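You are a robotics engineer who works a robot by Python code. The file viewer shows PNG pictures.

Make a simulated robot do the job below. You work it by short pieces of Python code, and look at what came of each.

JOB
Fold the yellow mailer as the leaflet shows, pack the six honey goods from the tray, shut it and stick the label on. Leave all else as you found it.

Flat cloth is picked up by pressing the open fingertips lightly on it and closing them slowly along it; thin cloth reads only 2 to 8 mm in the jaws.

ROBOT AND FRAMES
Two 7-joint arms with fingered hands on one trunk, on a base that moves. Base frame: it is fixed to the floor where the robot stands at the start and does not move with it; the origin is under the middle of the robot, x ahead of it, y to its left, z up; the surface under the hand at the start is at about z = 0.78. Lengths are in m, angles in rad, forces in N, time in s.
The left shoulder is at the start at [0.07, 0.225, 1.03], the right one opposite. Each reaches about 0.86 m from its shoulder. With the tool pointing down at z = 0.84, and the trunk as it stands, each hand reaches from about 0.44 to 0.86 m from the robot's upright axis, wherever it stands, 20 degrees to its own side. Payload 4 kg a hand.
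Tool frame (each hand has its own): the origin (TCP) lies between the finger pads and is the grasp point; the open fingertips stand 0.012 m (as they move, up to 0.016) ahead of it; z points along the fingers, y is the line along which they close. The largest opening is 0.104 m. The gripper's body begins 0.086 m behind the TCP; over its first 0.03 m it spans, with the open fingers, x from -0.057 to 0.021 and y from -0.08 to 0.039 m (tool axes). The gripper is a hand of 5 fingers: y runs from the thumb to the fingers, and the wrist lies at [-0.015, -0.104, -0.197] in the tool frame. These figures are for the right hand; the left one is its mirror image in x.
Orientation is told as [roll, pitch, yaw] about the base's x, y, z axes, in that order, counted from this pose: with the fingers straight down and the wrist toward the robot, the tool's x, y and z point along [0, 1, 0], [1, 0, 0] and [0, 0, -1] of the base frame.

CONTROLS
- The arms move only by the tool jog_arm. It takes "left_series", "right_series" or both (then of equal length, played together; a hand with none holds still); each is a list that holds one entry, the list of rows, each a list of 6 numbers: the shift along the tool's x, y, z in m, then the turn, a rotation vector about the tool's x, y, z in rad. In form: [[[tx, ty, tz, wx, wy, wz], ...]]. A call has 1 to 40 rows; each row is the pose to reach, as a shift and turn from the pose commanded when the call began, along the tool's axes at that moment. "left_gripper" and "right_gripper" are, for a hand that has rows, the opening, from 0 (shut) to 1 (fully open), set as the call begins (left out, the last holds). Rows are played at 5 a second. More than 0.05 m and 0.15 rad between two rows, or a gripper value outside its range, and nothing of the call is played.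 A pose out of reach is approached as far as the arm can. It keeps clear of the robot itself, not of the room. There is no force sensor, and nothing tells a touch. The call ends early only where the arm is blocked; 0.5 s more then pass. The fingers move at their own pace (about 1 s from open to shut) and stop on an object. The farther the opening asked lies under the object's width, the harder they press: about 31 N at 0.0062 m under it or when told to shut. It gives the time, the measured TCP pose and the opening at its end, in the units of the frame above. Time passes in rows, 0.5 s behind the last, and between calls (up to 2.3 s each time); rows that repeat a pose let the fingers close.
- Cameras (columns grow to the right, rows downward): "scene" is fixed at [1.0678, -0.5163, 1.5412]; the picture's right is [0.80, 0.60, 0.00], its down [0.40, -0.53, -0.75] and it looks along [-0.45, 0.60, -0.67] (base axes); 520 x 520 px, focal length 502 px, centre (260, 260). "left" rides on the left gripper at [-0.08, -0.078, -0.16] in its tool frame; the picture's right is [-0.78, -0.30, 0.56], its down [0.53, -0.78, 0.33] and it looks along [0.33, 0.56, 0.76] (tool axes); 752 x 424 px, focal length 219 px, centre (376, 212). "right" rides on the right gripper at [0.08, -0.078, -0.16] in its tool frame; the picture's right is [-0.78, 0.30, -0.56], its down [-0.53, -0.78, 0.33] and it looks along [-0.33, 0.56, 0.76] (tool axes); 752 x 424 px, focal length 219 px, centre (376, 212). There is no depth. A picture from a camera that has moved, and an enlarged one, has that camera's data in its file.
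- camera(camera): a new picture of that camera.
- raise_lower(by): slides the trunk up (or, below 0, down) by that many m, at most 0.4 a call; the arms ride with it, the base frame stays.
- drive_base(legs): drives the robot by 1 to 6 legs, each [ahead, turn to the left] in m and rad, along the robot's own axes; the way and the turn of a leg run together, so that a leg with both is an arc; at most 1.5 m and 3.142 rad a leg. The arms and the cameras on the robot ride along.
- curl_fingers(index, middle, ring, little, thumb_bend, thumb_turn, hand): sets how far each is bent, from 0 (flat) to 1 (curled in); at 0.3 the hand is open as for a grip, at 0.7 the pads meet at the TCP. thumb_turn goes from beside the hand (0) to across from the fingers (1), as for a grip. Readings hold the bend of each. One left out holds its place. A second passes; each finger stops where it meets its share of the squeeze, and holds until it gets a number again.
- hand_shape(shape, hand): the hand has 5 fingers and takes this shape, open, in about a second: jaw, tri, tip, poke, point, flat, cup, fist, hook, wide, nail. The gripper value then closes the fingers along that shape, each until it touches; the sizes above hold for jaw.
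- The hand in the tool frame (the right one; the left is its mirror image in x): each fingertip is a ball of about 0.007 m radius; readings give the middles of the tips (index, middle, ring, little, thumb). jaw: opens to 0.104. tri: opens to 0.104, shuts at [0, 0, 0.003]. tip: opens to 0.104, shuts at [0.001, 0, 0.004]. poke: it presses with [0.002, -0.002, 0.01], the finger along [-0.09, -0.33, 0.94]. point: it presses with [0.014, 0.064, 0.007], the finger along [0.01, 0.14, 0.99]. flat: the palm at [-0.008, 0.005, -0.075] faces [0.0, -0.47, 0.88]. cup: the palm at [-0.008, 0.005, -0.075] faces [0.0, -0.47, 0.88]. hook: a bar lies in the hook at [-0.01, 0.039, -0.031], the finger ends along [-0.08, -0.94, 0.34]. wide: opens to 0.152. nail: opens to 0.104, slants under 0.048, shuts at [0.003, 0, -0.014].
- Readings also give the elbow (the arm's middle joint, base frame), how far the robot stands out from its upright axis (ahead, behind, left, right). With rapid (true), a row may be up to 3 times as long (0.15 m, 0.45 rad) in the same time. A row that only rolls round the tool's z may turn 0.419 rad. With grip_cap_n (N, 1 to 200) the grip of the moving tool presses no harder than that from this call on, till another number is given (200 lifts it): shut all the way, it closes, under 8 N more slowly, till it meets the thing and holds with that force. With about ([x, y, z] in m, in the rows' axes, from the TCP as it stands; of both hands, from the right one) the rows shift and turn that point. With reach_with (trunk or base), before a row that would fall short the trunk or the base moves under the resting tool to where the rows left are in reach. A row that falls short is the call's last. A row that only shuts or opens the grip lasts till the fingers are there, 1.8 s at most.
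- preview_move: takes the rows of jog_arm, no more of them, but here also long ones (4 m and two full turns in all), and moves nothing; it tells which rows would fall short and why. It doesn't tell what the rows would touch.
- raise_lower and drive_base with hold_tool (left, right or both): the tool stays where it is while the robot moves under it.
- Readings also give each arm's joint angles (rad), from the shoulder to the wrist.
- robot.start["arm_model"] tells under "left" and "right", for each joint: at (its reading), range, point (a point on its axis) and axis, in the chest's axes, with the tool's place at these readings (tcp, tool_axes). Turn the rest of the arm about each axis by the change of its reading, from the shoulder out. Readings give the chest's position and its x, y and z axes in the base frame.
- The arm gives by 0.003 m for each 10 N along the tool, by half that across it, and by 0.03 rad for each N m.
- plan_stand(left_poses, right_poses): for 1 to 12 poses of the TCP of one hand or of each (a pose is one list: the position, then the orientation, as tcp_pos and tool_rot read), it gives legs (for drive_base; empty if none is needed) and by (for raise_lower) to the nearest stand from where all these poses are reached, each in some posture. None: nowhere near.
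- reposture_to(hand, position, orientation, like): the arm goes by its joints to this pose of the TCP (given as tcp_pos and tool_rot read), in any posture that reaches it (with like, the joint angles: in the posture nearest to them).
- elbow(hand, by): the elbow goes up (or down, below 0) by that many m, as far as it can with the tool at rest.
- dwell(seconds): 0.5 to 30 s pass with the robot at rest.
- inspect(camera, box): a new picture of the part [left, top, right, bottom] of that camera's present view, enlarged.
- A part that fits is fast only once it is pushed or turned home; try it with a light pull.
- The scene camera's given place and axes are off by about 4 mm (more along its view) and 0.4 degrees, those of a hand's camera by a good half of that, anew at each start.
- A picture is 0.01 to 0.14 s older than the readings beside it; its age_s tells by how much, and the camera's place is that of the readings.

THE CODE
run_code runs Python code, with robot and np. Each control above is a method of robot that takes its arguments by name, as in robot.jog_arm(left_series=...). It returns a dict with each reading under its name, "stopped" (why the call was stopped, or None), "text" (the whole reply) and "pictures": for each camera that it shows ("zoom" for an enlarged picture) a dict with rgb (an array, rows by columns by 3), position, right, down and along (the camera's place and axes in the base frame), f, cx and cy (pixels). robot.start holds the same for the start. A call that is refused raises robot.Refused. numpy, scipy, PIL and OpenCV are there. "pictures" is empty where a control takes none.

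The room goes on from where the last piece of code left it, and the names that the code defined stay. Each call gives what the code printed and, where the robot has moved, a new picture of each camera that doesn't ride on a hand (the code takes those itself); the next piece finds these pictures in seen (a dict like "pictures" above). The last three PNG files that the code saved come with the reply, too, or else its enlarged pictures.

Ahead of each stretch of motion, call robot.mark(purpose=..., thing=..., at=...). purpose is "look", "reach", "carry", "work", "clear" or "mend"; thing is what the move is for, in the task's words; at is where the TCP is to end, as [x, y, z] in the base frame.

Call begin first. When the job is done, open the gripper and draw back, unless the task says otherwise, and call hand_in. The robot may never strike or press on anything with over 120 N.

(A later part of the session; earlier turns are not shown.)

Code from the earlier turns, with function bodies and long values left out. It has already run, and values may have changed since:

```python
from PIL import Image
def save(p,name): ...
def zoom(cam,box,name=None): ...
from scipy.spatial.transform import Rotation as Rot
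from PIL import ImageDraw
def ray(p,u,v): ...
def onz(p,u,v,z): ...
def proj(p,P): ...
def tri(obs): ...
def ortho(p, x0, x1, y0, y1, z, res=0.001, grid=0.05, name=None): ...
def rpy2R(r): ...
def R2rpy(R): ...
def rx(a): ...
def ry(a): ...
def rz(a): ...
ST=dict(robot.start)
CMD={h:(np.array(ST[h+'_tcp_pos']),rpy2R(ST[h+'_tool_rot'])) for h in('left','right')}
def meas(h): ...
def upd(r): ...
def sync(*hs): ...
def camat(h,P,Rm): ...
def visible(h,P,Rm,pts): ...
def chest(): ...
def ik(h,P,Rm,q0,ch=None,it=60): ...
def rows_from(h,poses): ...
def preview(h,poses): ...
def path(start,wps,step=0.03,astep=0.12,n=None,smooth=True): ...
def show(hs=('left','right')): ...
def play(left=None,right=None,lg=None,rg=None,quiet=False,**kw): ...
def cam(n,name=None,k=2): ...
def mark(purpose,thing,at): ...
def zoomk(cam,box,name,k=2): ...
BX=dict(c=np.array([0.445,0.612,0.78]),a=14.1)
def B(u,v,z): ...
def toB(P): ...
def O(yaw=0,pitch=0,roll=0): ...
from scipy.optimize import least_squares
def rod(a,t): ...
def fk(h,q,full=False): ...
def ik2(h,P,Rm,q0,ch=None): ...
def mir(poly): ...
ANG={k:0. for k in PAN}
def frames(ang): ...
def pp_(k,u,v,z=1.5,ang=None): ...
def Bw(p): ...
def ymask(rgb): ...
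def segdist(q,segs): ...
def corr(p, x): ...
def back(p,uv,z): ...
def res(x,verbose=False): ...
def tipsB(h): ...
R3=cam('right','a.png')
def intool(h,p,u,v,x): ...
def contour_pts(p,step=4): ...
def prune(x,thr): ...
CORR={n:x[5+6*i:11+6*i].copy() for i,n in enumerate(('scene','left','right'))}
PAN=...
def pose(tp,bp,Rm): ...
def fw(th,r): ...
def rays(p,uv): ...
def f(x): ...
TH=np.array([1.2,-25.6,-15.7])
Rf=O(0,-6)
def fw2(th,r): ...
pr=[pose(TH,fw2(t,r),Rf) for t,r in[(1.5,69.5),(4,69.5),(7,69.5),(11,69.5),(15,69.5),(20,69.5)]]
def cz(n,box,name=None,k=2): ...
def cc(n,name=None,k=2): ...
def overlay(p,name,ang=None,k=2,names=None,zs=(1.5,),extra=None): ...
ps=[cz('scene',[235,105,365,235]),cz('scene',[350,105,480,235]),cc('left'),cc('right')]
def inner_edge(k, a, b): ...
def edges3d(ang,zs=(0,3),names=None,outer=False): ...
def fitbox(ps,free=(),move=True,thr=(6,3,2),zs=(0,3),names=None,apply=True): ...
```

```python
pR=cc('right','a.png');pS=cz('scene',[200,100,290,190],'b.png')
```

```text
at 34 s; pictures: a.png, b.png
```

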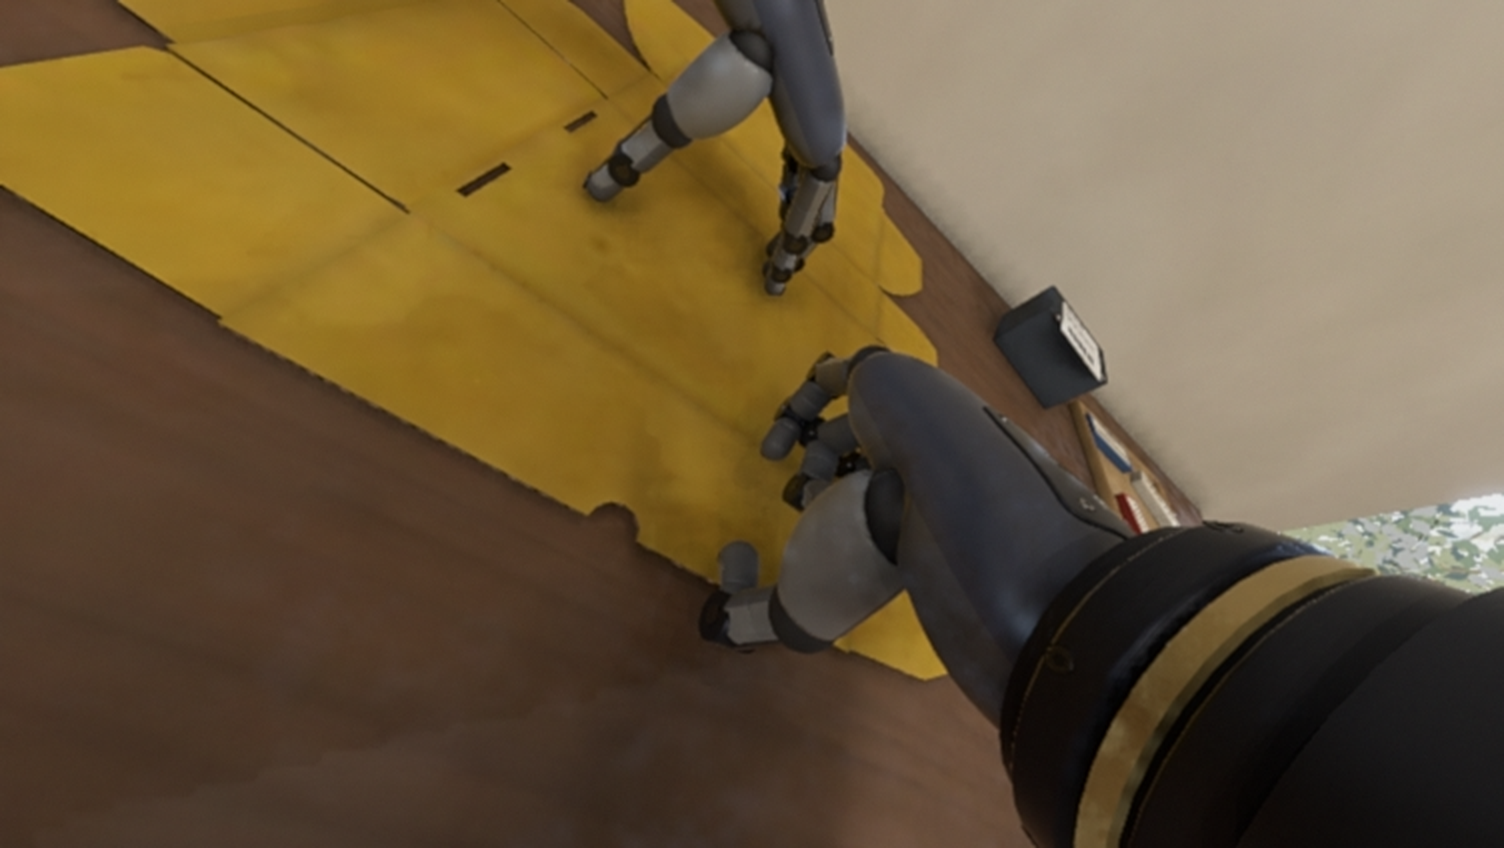

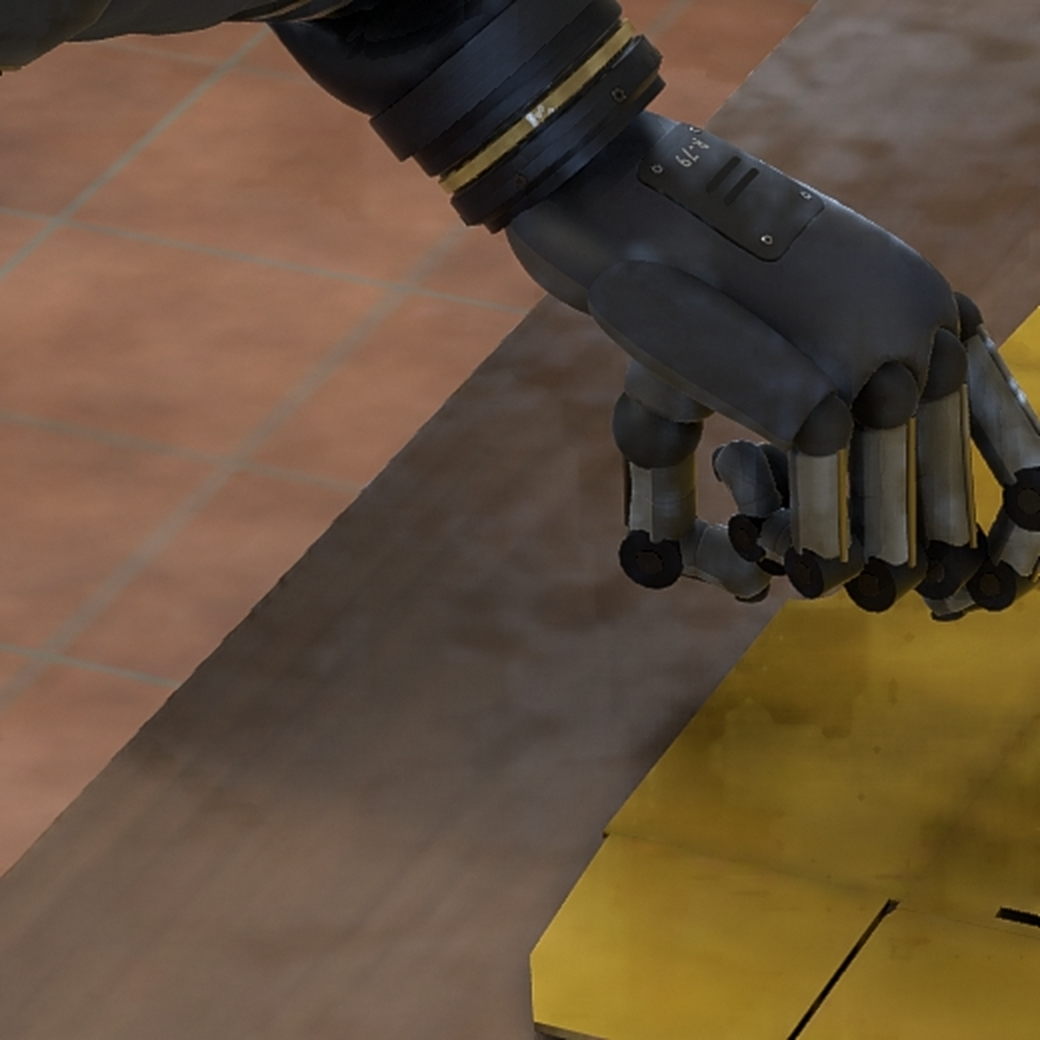

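```python
E1=onz(pS,0,877/2,0.7805);E2=onz(pS,815/2,0,0.7805);print(toB(E1),toB(E2),toB(ST['chest position']))
p3=corr(R3,CORR['right']);print(toB(onz(p3,0,531/2,0.7805)),toB(onz(p3,920/2,845/2,0.7805)))
TB=dict(c=BX['c'].copy(),a=BX['a'])
before=tipsB('left').copy();Pl0=meas('left')[0]
def rel(h):
    cp,cR=chest();P,Rm=CMD[h];return cR.T@(P-cp),cR.T@Rm
def drive(legs,**kw):
    off={h:(meas(h)[1].T@(CMD[h][0]-meas(h)[0]),meas(h)[1].T@CMD[h][1]) for h in CMD}
    r=upd(robot.drive_base(legs=legs,**kw));print('stopped',r['stopped'],r['robot x, y, heading'])
    for h in CMD:
        P,Rm=meas(h);CMD[h]=(P+Rm@off[h][0],Rm@off[h][1])
    return r
relL,relR=rel('left'),rel('right')
mark('carry','yellow mailer to the table edge',Pl0-0.198*rz(BX['a'])[:,0])
r=upd(robot.drive_base(legs=[[-0.198,0]]));print(r['stopped'],r['robot x, y, heading'],r['chest position'])
cp,cR=chest()
CMD['left']=(cp+cR@relL[0],cR@relL[1]);CMD['right']=(cp+cR@relR[0],cR@relR[1])
show();d=meas('left')[0]-Pl0;print(d@rz(BX['a'])*1000)
BX['c']=BX['c']+d*[1,1,0]
ps=[cz('scene',[170,95,300,225]),cz('scene',[280,95,410,225]),cc('left'),cc('right')]
fitbox(ps,thr=(15,8,4,2),zs=(3,));print(tipsB('left').round(1))
overlay(ps[0],'a.png',zs=(3,));overlay(ps[3],'b.png',zs=(3,))
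```

```text
[-290.7355 -200.9611    0.3   ] [-293.4888  330.6948    0.3   ] [-573.0416   12.2947  250.    ]
[-292.0575  126.099     0.3   ] [-291.0534 -209.2071    0.3   ]
None [-0.3042, 0.4302, 0.25] [-0.3035, 0.4314, 1.0297]
left tcp [0.2615 0.5958 0.7929] rpy [  0.2  -1.1 -56.3] err mm [-0.1 -0.8  4.3] deg [-0.8 -0.7 -0.2] gap 0.0975 q [ 1.02  0.32 -0.82  1.44  1.21 -1.37 -0.43]
right tcp [0.1333 0.4825 0.7995] rpy [ 0.1 -6.2 14.2] err mm [-0.8 -0.   1.4] deg [ 0.1 -0.2  0.1] gap 0.0407 q [ 1.86  0.45 -2.03  2.33  0.81 -1.44  2.04]
[-199.296   -2.285    0.3  ]
fit dxy,da [-3.71  3.46 -1.64] {} n [14, 18, 8, 3] of [201, 371, 293, 192] med 0.38
[[ 34.  -24.7  11. ]
 [ 48.9 -19.5  10.7]
 [ 66.6 -14.2  14.4]
 [ 79.1  -6.6  33.5]
 [ -3.6  87.3   9.5]]
at 36 s; pictures: scene, a.png, b.png
```

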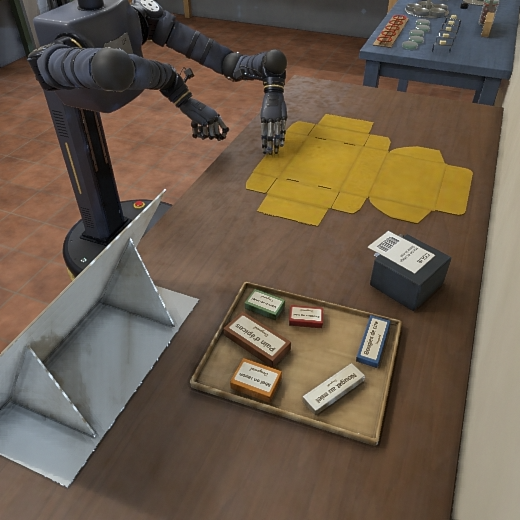

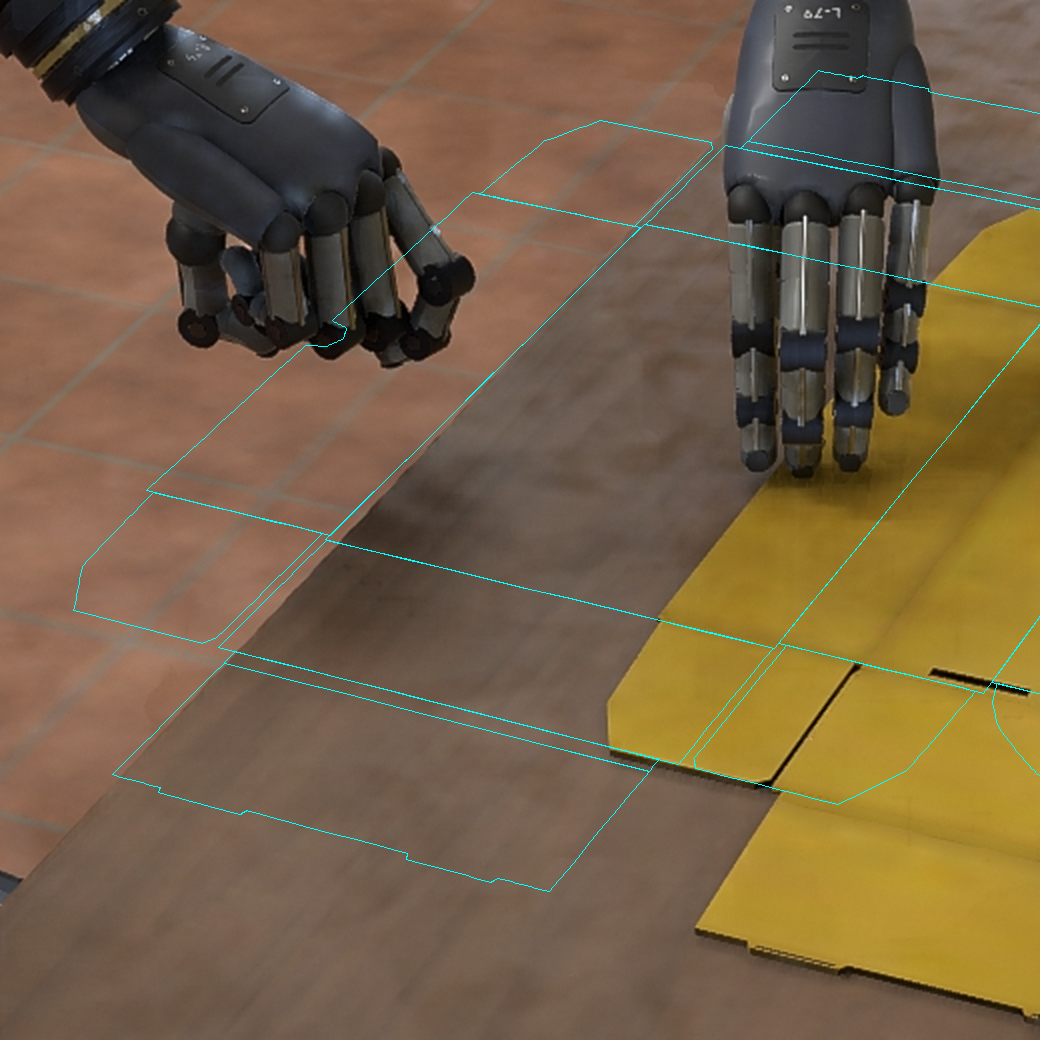

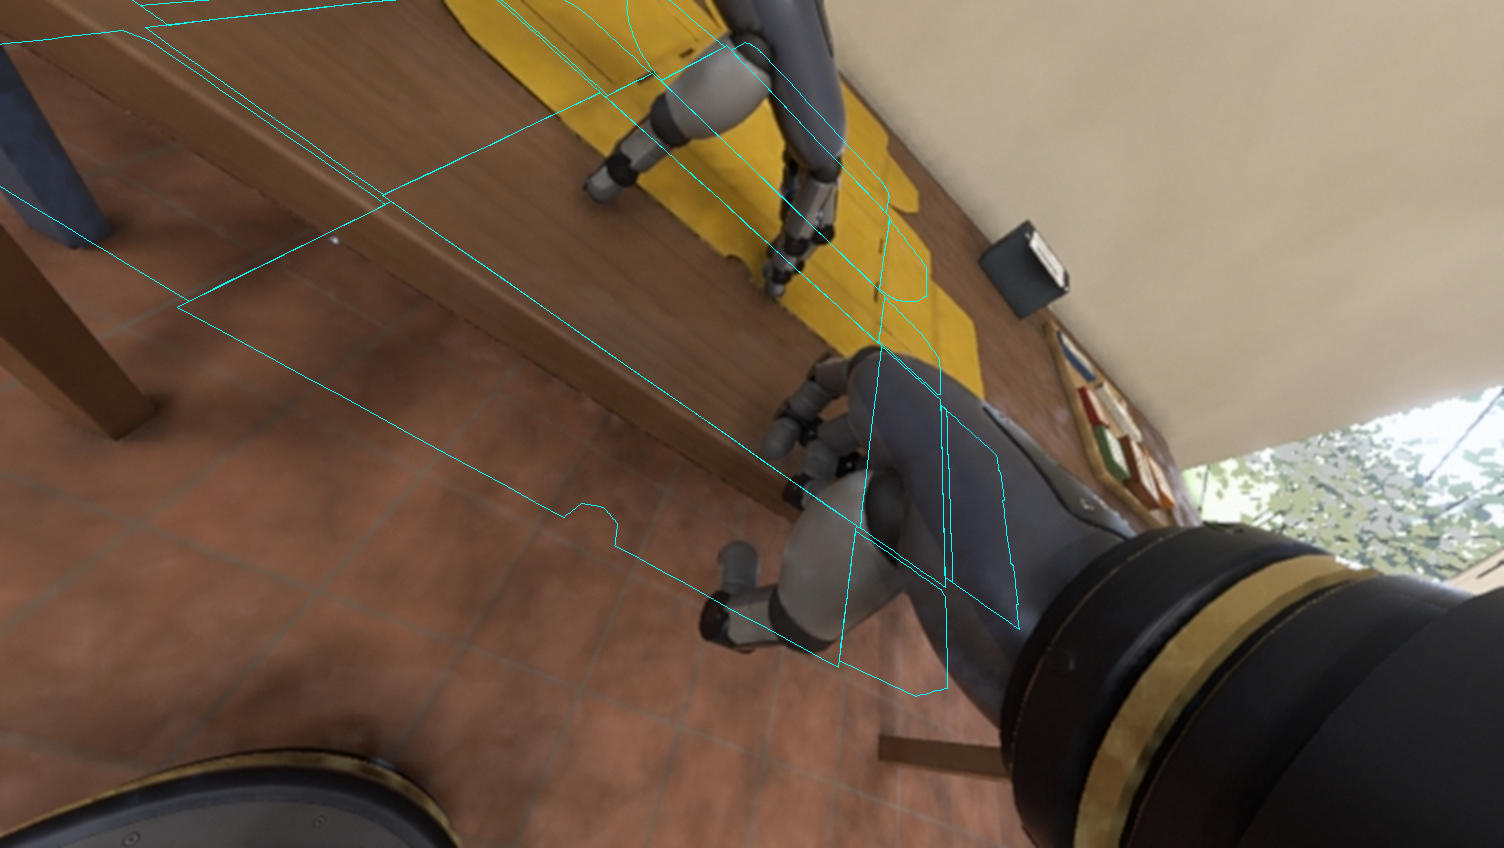

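```python
BX.update(c=TB['c'].copy(),a=TB['a'])
ps=[cz('scene',[235,105,365,235]),cz('scene',[350,105,480,235])]
fitbox(ps,thr=(8,4,2),zs=(3,));print(toB(ST['chest position']),toB(meas('left')[0]),toB(meas('right')[0]))
CMD['right']=(CMD['right'][0]+[0,0,0.001],CMD['right'][1])
LM=np.array([11.2,58.8,4.8]);RI=np.array([-0.3,57.4,2.2])
Rl_,Rr_=O(0,0),O(0,1)
pl=path(CMD['left'],[(CMD['left'][0]+[0,0,0.03],CMD['left'][1]),pose(LM,[0,170,70],O(-25,0)),pose(LM,[91,255,30],Rl_),pose(LM,[92,255,14],Rl_)],step=0.04,astep=0.13)
pr=path(CMD['right'],[(CMD['right'][0]+[0.01,0,0.03],CMD['right'][1]),pose(RI,[-50,-190,75],O(0,-3)),pose(RI,[91,-250,30],Rr_),pose(RI,[92,-250,14],Rr_)],n=len(pl))
print(len(pl));print(robot.preview_move(left_series=[rows_from('left',pl)],right_series=[rows_from('right',pr)])['text'])
print(ik2('left',*pl[-1],ST['left_joint angles']),ik2('right',*pr[-1],ST['right_joint angles']))
```

```text
fit dxy,da [ 0.06 -0.31  0.06] {} n [331, 337] of [382, 356] med 0.25
[-770.6573   12.309   249.5   ] [-182.5941   33.1407   12.7   ] [-334.6632  -45.2629   19.3   ]
11
every row is in reach
left fingertips at the last pose, as now bent (base frame): [[0.477, 0.859, 0.799], [0.473, 0.875, 0.798], [0.471, 0.893, 0.802], [0.464, 0.907, 0.82], [0.361, 0.836, 0.799]]
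right fingertips at the last pose, as now bent (base frame): [[0.567, 0.385, 0.81], [0.54, 0.367, 0.844], [0.541, 0.351, 0.852], [0.543, 0.34, 0.859], [0.514, 0.372, 0.812]]
(array([ 1.4131,  0.2335, -1.0963,  0.4714,  0.98  , -0.992 ,  0.2199]), np.float64(0.00011141679796890355), array([0.0058, 0.8042, 0.988 ])) (array([ 1.4237,  0.2438, -1.0322,  0.3767,  0.9905, -0.9886,  0.1035]), np.float64(0.0002489903702313195), array([0.1482, 0.2502, 0.9927]))
at 36 s; pictures: scene, 093_zoom.png, 094_zoom.png
```

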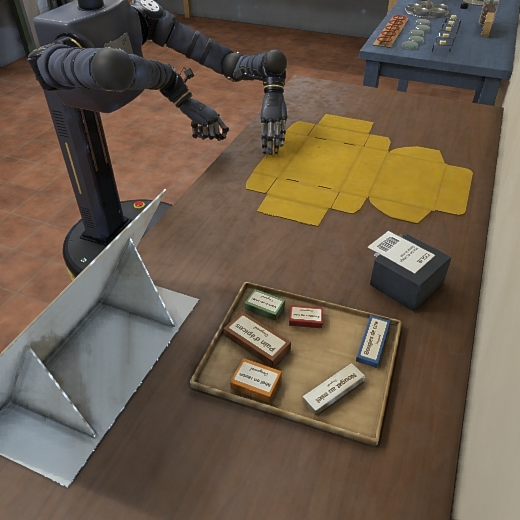

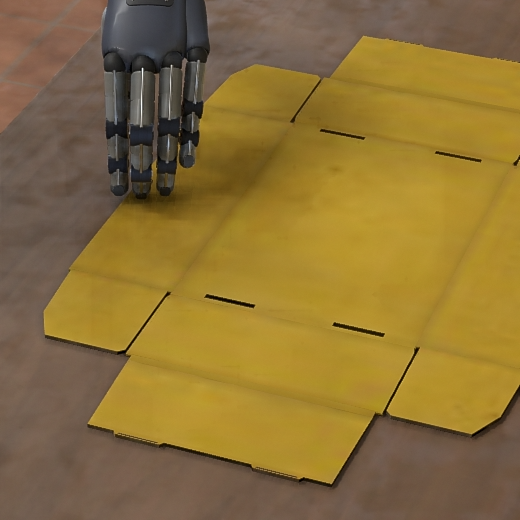

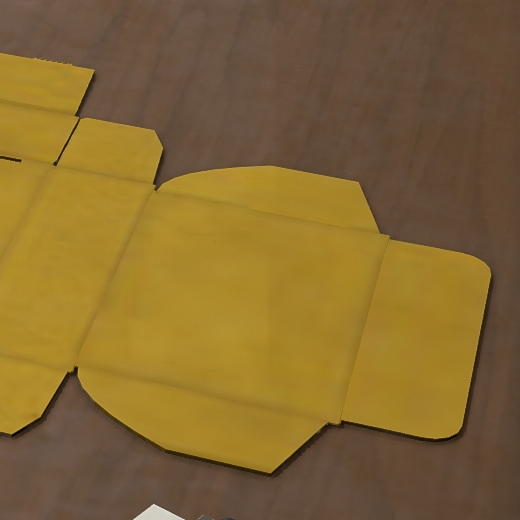

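```python
mark('mend','yellow mailer, rear edges of the side panels',pl[-1][0])
pl+= [pose(LM,[91,255,9],Rl_),pose(LM,[90,255,6.5],Rl_)]
pr+= [pose(RI,[91,-250,9],Rr_),pose(RI,[90,-250,6.3],Rr_)]
play(left=pl,right=pr,rg=1.0,lg=1.0)
print(tipsB('left').round(1),tipsB('right').round(1)[[0,4]])
za=zoomk('left',[320,150,440,250],'a.png');zc=zoomk('right',[310,150,430,250],'c.png')
```

```text
Traceback (most recent call last):
  File "code36", line 5, in <module>
    play(left=pl,right=pr,rg=1.0,lg=1.0)
    ~~~~^^^^^^^^^^^^^^^^^^^^^^^^^^^^^^^^
  File "code6", line 27, in play
    r=upd(robot.jog_arm(**args))
          ~~~~~~~~~~~~~^^^^^^^^
Refused: row 5 steps farther than a row can; nothing moved
at 36 s; pictures: scene
```

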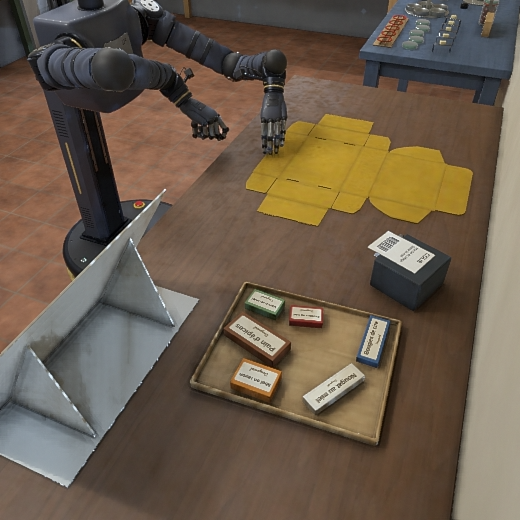

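```python
def okrows(start,ps):
    ps=[start]+list(ps)
    return max(np.linalg.norm(b[0]-a[0]) for a,b in zip(ps,ps[1:]))<0.048 and max(Rot.from_matrix(a[1].T@b[1]).magnitude() for a,b in zip(ps,ps[1:]))<0.142
def both(lw=None,rw=None,step=0.04,astep=0.13,n=None,smooth=True):
    W={h:w for h,w in(('left',lw),('right',rw)) if w}
    n=max([n or 1]+[len(path(CMD[h],w,step,astep,smooth=smooth)) for h,w in W.items()])
    while True:
        out={h:path(CMD[h],w,step,astep,n=n,smooth=smooth) for h,w in W.items()}
        if all(okrows(CMD[h],out[h]) for h in out): return out.get('left'),out.get('right')
        n+=1
pl,pr=both([(CMD['left'][0]+[0,0,0.03],CMD['left'][1]),pose(LM,[0,170,70],O(-25,0)),pose(LM,[91,255,30],Rl_),pose(LM,[92,255,14],Rl_)],
 [(CMD['right'][0]+[0.01,0,0.03],CMD['right'][1]),pose(RI,[-50,-190,75],O(0,-3)),pose(RI,[91,-250,30],Rr_),pose(RI,[92,-250,14],Rr_)])
pl+= [pose(LM,[91,255,9],Rl_),pose(LM,[90,255,6.5],Rl_)]
pr+= [pose(RI,[91,-250,9],Rr_),pose(RI,[90,-250,6.3],Rr_)]
print(len(pl))
play(left=pl,right=pr,rg=1.0,lg=1.0)
print(tipsB('left').round(1),tipsB('right').round(1)[[0,4]])
za=zoomk('left',[320,150,440,250],'a.png');zc=zoomk('right',[310,150,430,250],'c.png')
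```

```text
14
left tcp [0.4167 0.8514 0.7942] rpy [-0.7 -0.6 14. ] err mm [-0.4 -1.1  2.7] deg [-0.5 -0.8 -0.2] gap 0.0987 q [ 1.32  0.21 -0.77  0.53  0.7  -1.05  0.18]
right tcp [0.5383 0.3755 0.79  ] rpy [ 0.2  0.9 14.2] err mm [-1.2  1.1  0.3] deg [ 0.3 -0.1  0. ] gap 0.1004 q [ 1.55  0.28 -1.79  0.4   1.68 -0.84  0.16]
[[ 88.2 236.8  11.9]
 [ 89.8 253.8  10.4]
 [ 90.4 271.1  14.8]
 [ 88.1 285.7  33.7]
 [-29.7 242.8  11.2]] [[  89.4 -248.4    7.2]
 [ -27.  -248.8    8.9]]
at 39 s; pictures: scene, a.png, c.png
```

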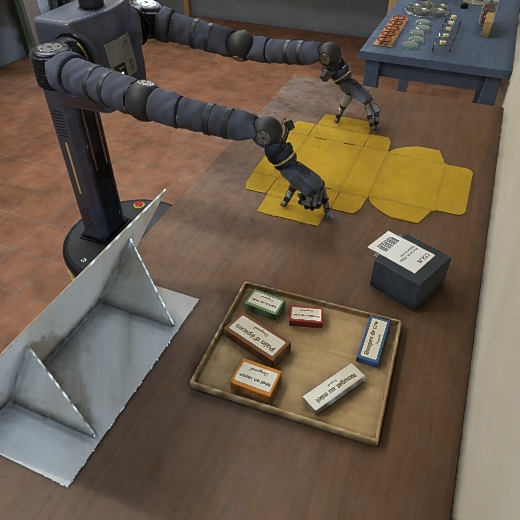

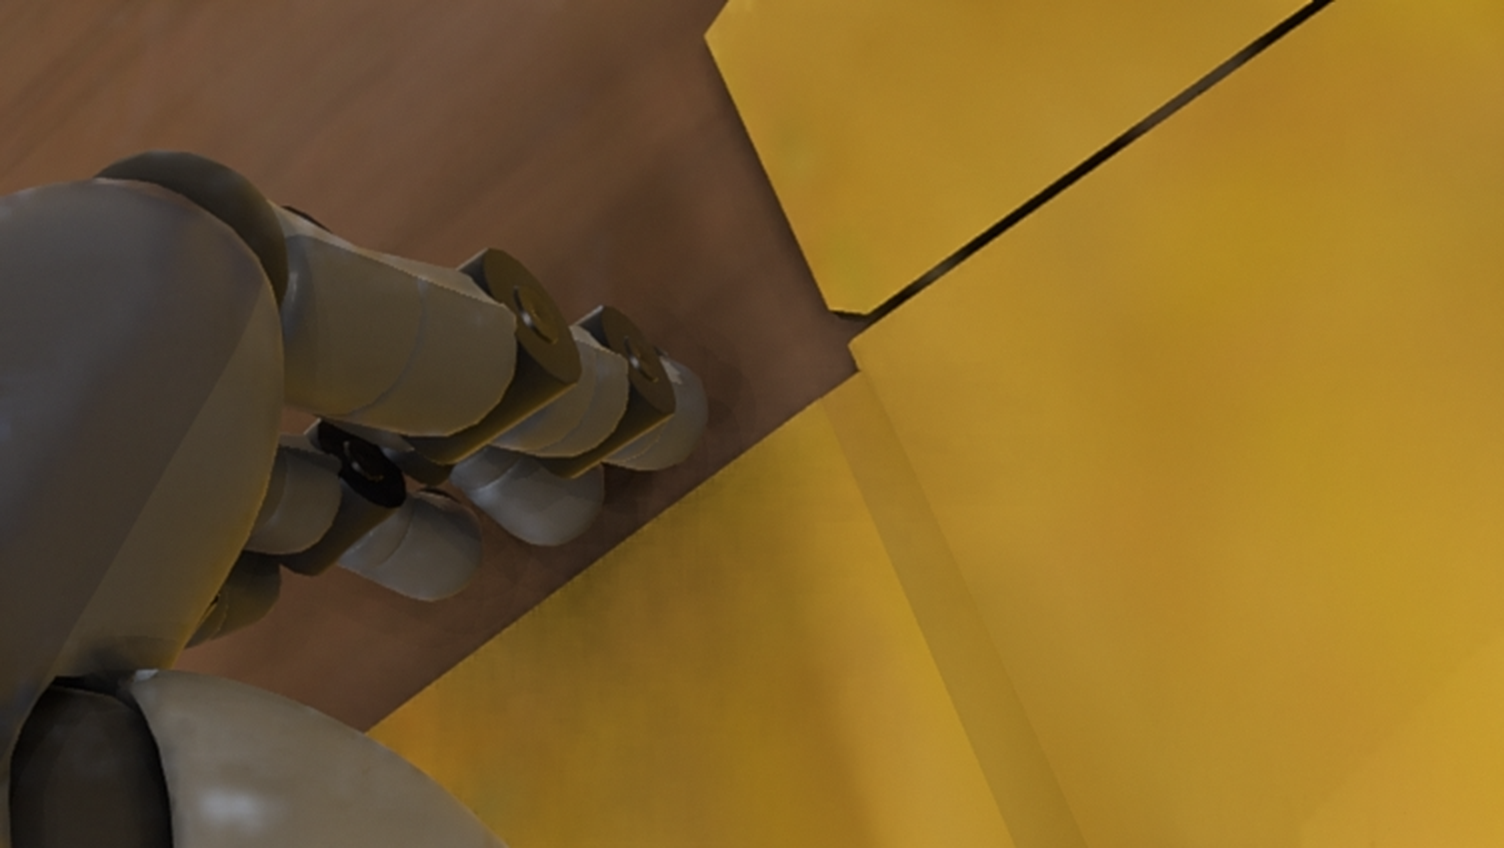

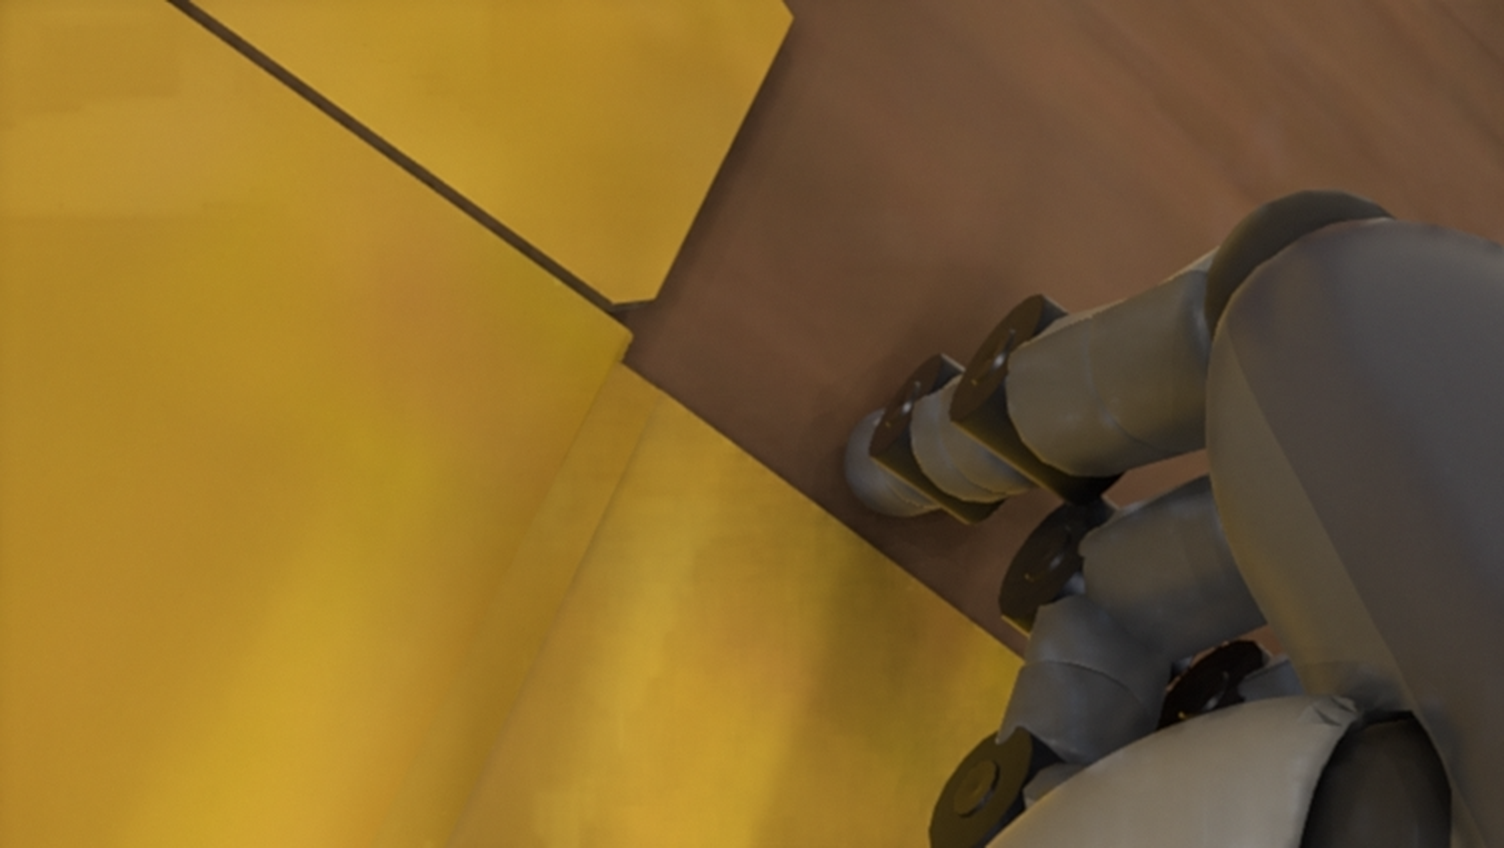

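```python
mark('carry','yellow mailer to the table edge',Bw([90-252-58,255,12]))
Rl_=O(0,0.7)
pl=[pose(LM,[u,255,4.3],Rl_) for u in(90,87,82,72,58)]
pr=[pose(RI,[u,-250,6.3],Rr_) for u in(90,87,82,72,58)]
play(left=pl,right=pr)
print(tipsB('left').round(1),tipsB('right').round(1)[[0,4]])
za=zoomk('left',[320,150,440,250],'a.png');zc=zoomk('right',[310,150,430,250],'c.png')
```

```text
left tcp [0.3864 0.8425 0.7927] rpy [-1.  -0.1 14. ] err mm [ 0.3 -2.1  2.7] deg [-0.8 -1.  -0.2] gap 0.0987 q [ 1.21  0.34 -0.77  0.86  0.68 -1.18  0.31]
right tcp [0.5081 0.3691 0.7905] rpy [ 0.2  1.  14.2] err mm [-0.4  2.6  0.8] deg [0.2 0.  0. ] gap 0.104 q [ 1.64  0.46 -1.93  0.81  1.58 -0.79  0.45]
[[ 56.7 235.7   9.9]
 [ 59.5 251.5   8.4]
 [ 58.9 269.9  12.5]
 [ 56.7 284.7  31.4]
 [-60.9 242.1  11.7]] [[  58.5 -247.2    7.6]
 [ -59.3 -247.2    9.9]]
at 41 s; pictures: scene, a.png, c.png
```

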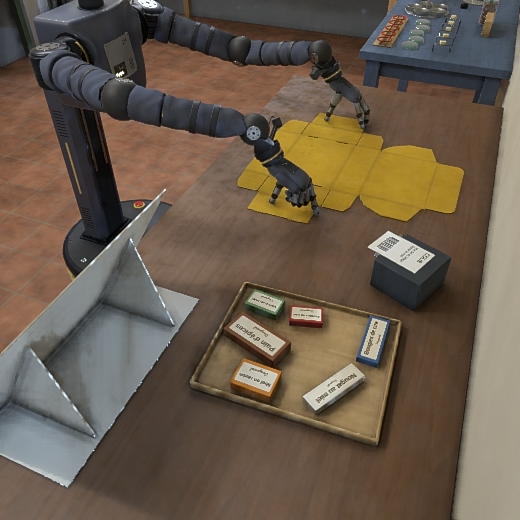

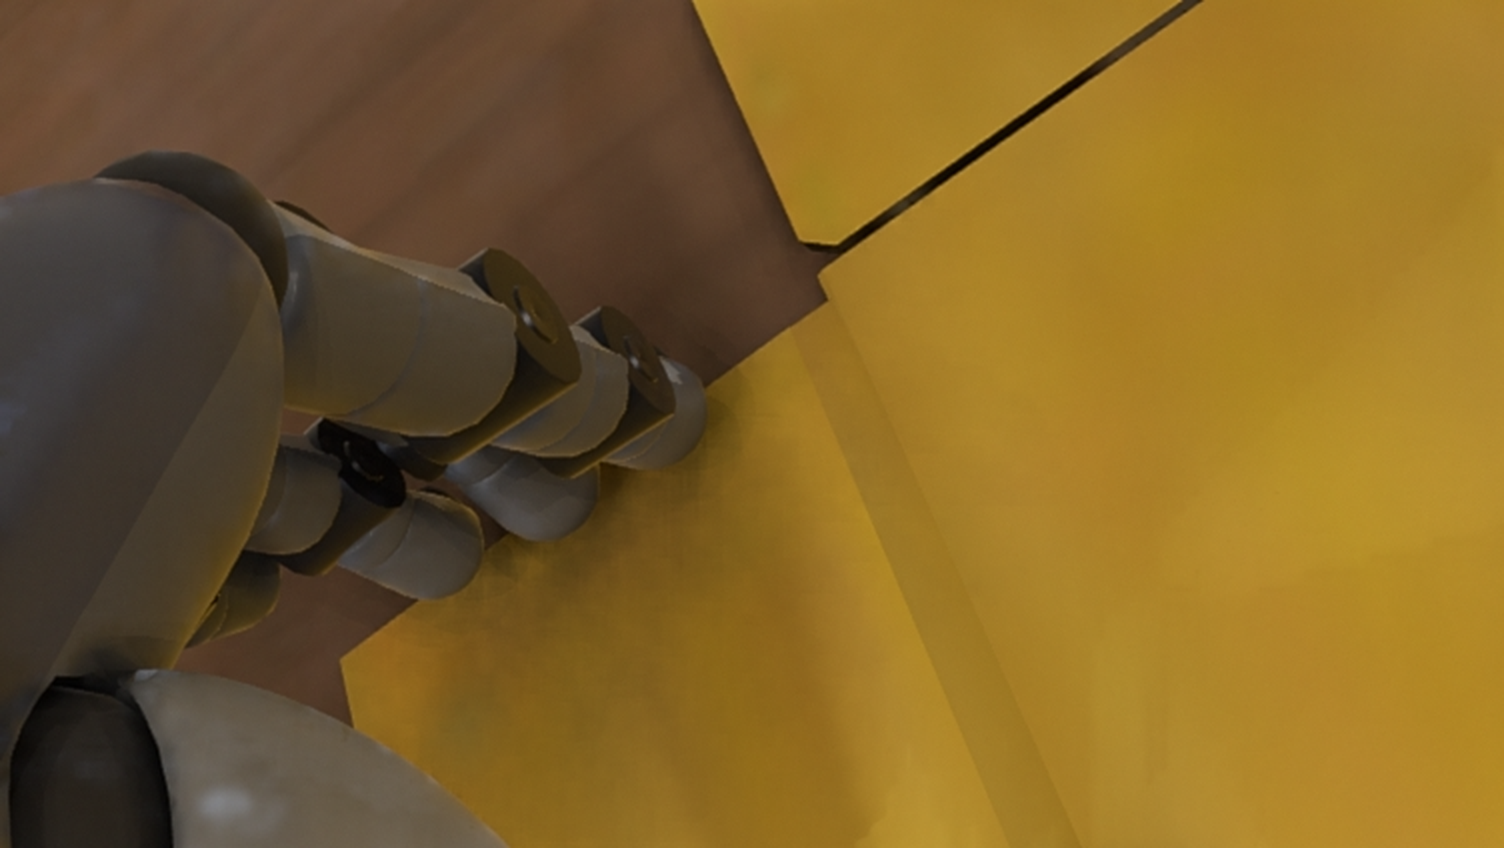

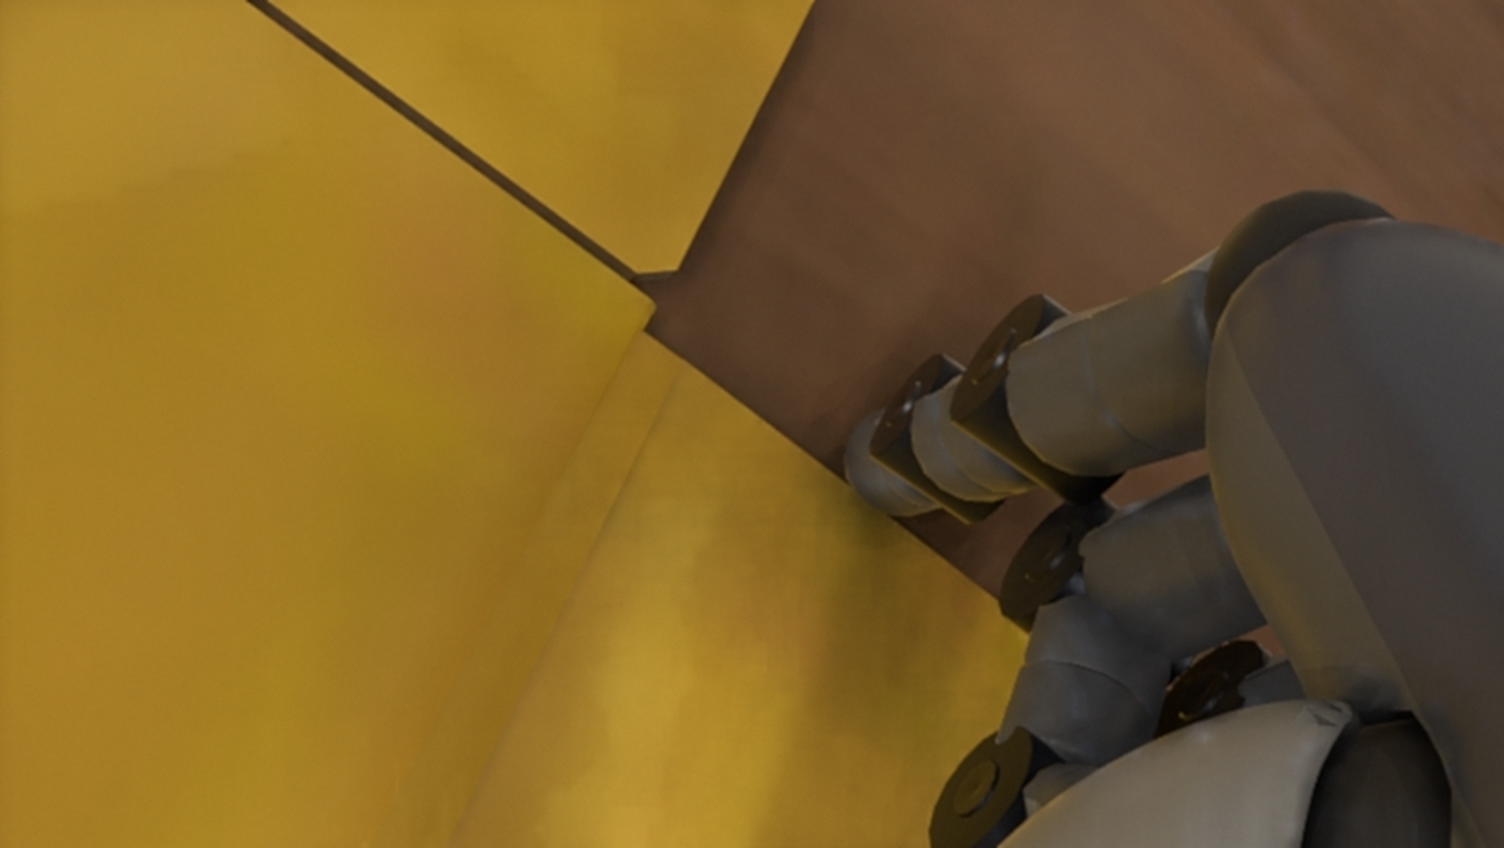

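```python
sync('left');CMD['right']=(CMD['right'][0]+[0,0.002,0],CMD['right'][1])
ul=rz(BX['a'])[:,0]
dl=0.2215;dr=0.219
ss=[0.01,0.04,0.11,0.22,0.35,0.5,0.65,0.78,0.89,0.96,0.99,1.0]
pl=[(CMD['left'][0]-ul*dl*s-[0,0,0.0007],CMD['left'][1]) for s in ss];pr=[(CMD['right'][0]-ul*dr*s,CMD['right'][1]) for s in ss]
play(left=pl,right=pr)
print(tipsB('left').round(1),tipsB('right').round(1)[[0,4]])
BX['c']=BX['c']-ul*0.247
ps=[cz('scene',[150,90,280,220]),cz('scene',[260,90,410,240]),cc('left'),cc('right')]
fitbox(ps,thr=(15,8,4,2),zs=(3,));print(BX,toB(E1),toB(E2),toB(ST['chest position']))
overlay(ps[0],'a.png',zs=(3,));overlay(ps[3],'b.png',zs=(3,))
```

```text
left tcp [0.1724 0.7888 0.7926] rpy [-1.  -0.1 14. ] err mm [0.7 0.6 0.6] deg [ 0.  -0.  -0.1] gap 0.0987 q [ 0.78  0.81 -0.69  2.    0.7  -1.52  0.78]
right tcp [0.2972 0.3151 0.7908] rpy [ 0.2  0.6 14.4] err mm [1.  0.3 1.1] deg [ 0.3 -0.4  0.2] gap 0.0888 q [ 1.9   1.02 -2.12  1.98  1.01 -0.93  1.19]
[[-164.   236.     9.8]
 [-161.8  252.1    8.4]
 [-161.7  270.3   12.4]
 [-163.9  285.    31.3]
 [-281.5  242.6   11.6]] [[-158.2 -247.7    7.6]
 [-274.  -247.3   10. ]]
fit dxy,da [7.22 0.66 0.39] {} n [285, 255, 166, 169] of [516, 283, 269, 270] med 0.53
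{'c': array([0.2144, 0.5485, 0.7802]), 'a': np.float64(14.587318094502134)} [ -52.4359 -198.8751    0.3   ] [-51.0323 332.786    0.3   ] [-531.2045   16.377   249.4   ]
at 45 s; pictures: scene, a.png, b.png
```

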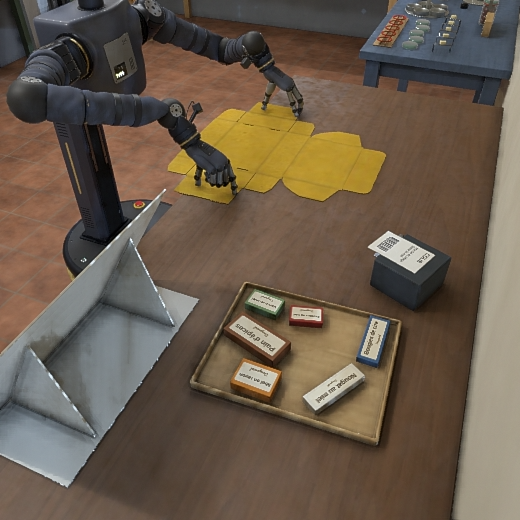

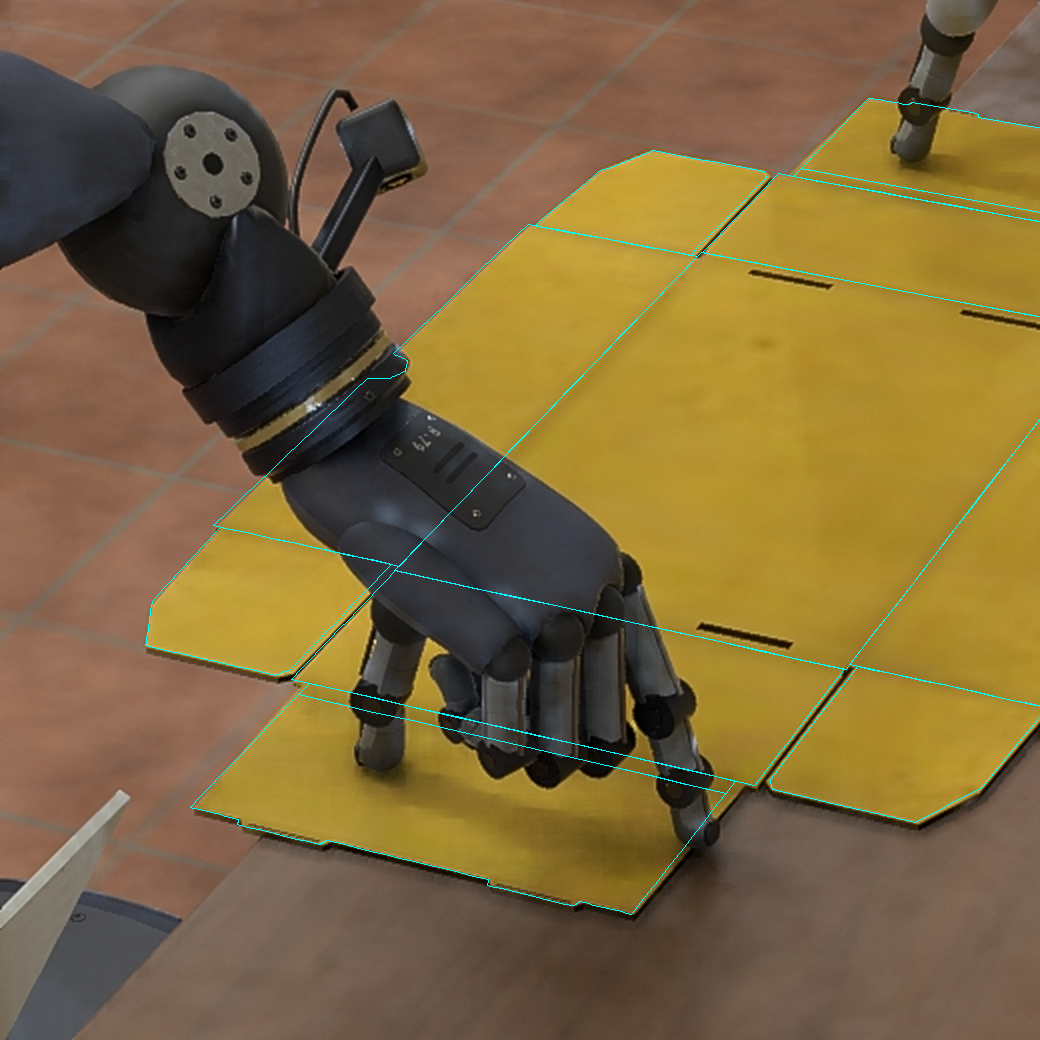

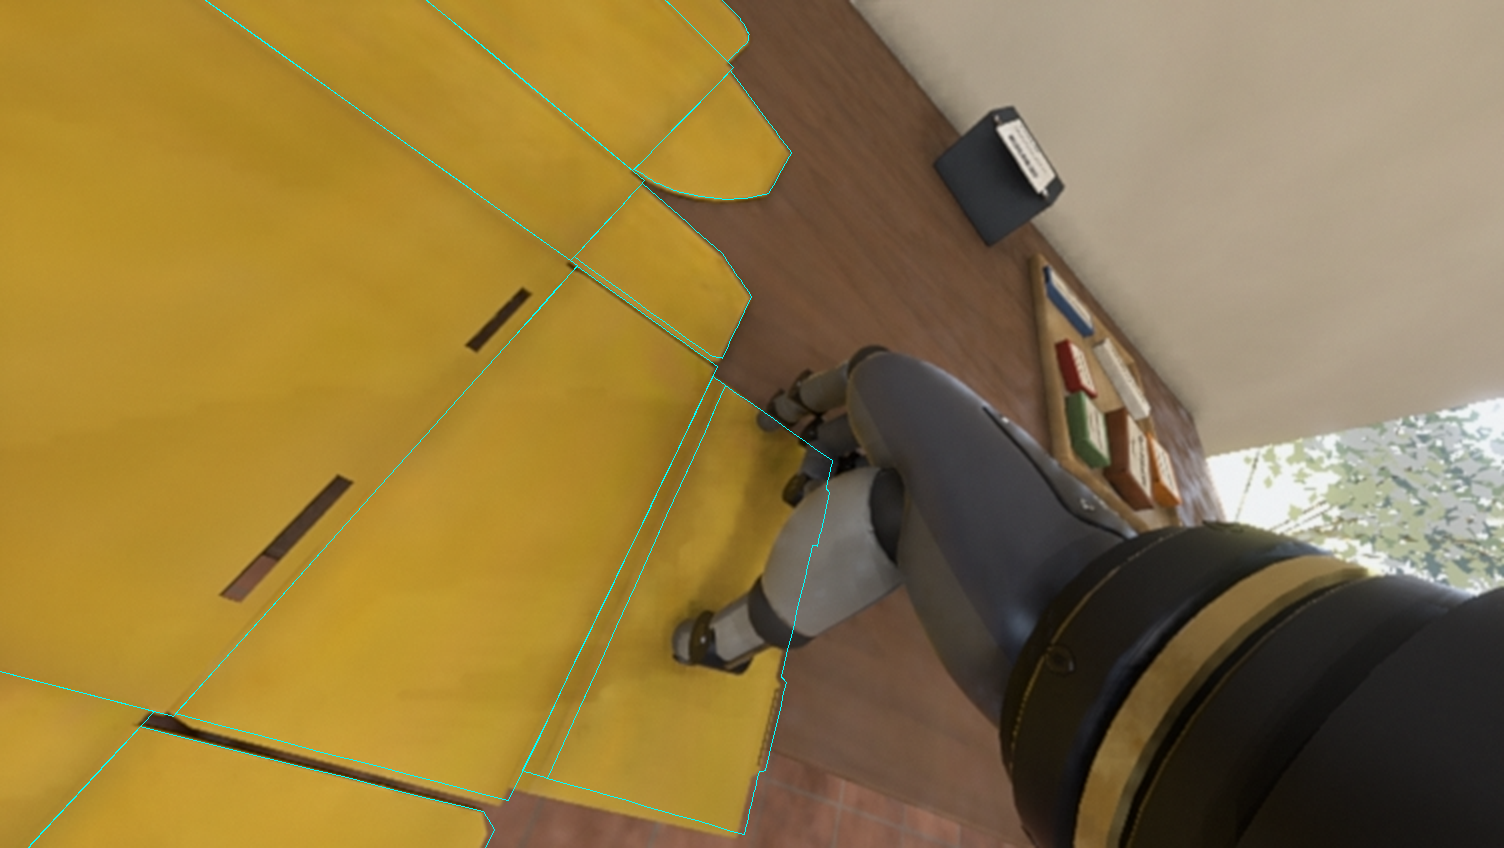

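```python
LT=np.array([-0.4,-59.3,1.5])
Rh=O(-30,0)
PL=pose(LT,[-97,80,11.5],Rh);print(toB(PL[0]))
pl,pr=both([(CMD['left'][0]+[0,0,0.025],CMD['left'][1]),pose(LT,[-80,140,50],O(-18,0)),pose(LT,[-97,80,26],Rh),pose(LT,[-97,80,13],Rh)],
 [(CMD['right'][0]+[0,0,0.025],CMD['right'][1]),(Bw([60,-275,60]),O(35,-4)),(Bw([120,-290,55]),O(60,-8))])
print(robot.preview_move(left_series=[rows_from('left',pl)],right_series=[rows_from('right',pr)])['text'][:200])
mark('reach','yellow mailer base and lid',pl[-1][0])
play(left=pl,right=pr)
r=upd(robot.hand_shape(shape='flat',hand='right'));print(np.array(ST['right_fingertips'])*1000,ST['right_bend'])
print(tipsB('left').round(1),tipsB('right').round(1))
zb=cz('scene',[180,100,330,250],'b.png');cc('right','a.png');
```

```text
[-45.4447  50.6964  13.    ]
every row is in reach
left fingertips at the last pose, as now bent (base frame): [[0.212, 0.565, 0.792], [0.217, 0.581, 0.791], [0.223, 0.597, 0.795], [0.224, 0.613, 0.814], [0.1, 0.602, 0.794]]
righ
left tcp [0.157  0.5868 0.7952] rpy [  0.    0.3 -15.8] err mm [-0.7  0.6  0.5] deg [ 0.1  0.3 -0.3] gap 0.0987 q [ 0.9   0.48 -0.93  2.08  0.71 -1.58  0.66]
right tcp [0.4044 0.2964 0.8359] rpy [-0.1 -8.  74.8] err mm [ 0.8 -1.7  0.7] deg [-0.  -0.1  0.2] gap 0.1033 q [ 1.65  0.89 -1.76  1.09  2.35 -1.01 -1.09]
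[[ 10.2  93.4 -22.6]
 [-10.2 102.9 -16.7]
 [-32.8  93.6 -20.4]
 [-57.9  65.2 -26.5]
 [ 49.3  50.7 -44.3]] [0.02, 0.02, 0.05, 0.16, 0.33, 0.14]
[[  2.6  16.9  11.9]
 [ 11.8  30.7  11.1]
 [ 21.7  45.3  15.1]
 [ 27.2  58.9  34.1]
 [-95.9  81.4  14.7]] [[ 156.3 -209.3   90.6]
 [ 179.1 -210.6   86.1]
 [ 193.9 -230.2   88.5]
 [ 201.3 -267.8   90.5]
 [  99.9 -229.2  106.1]]
at 50 s; pictures: scene, b.png, a.png
```

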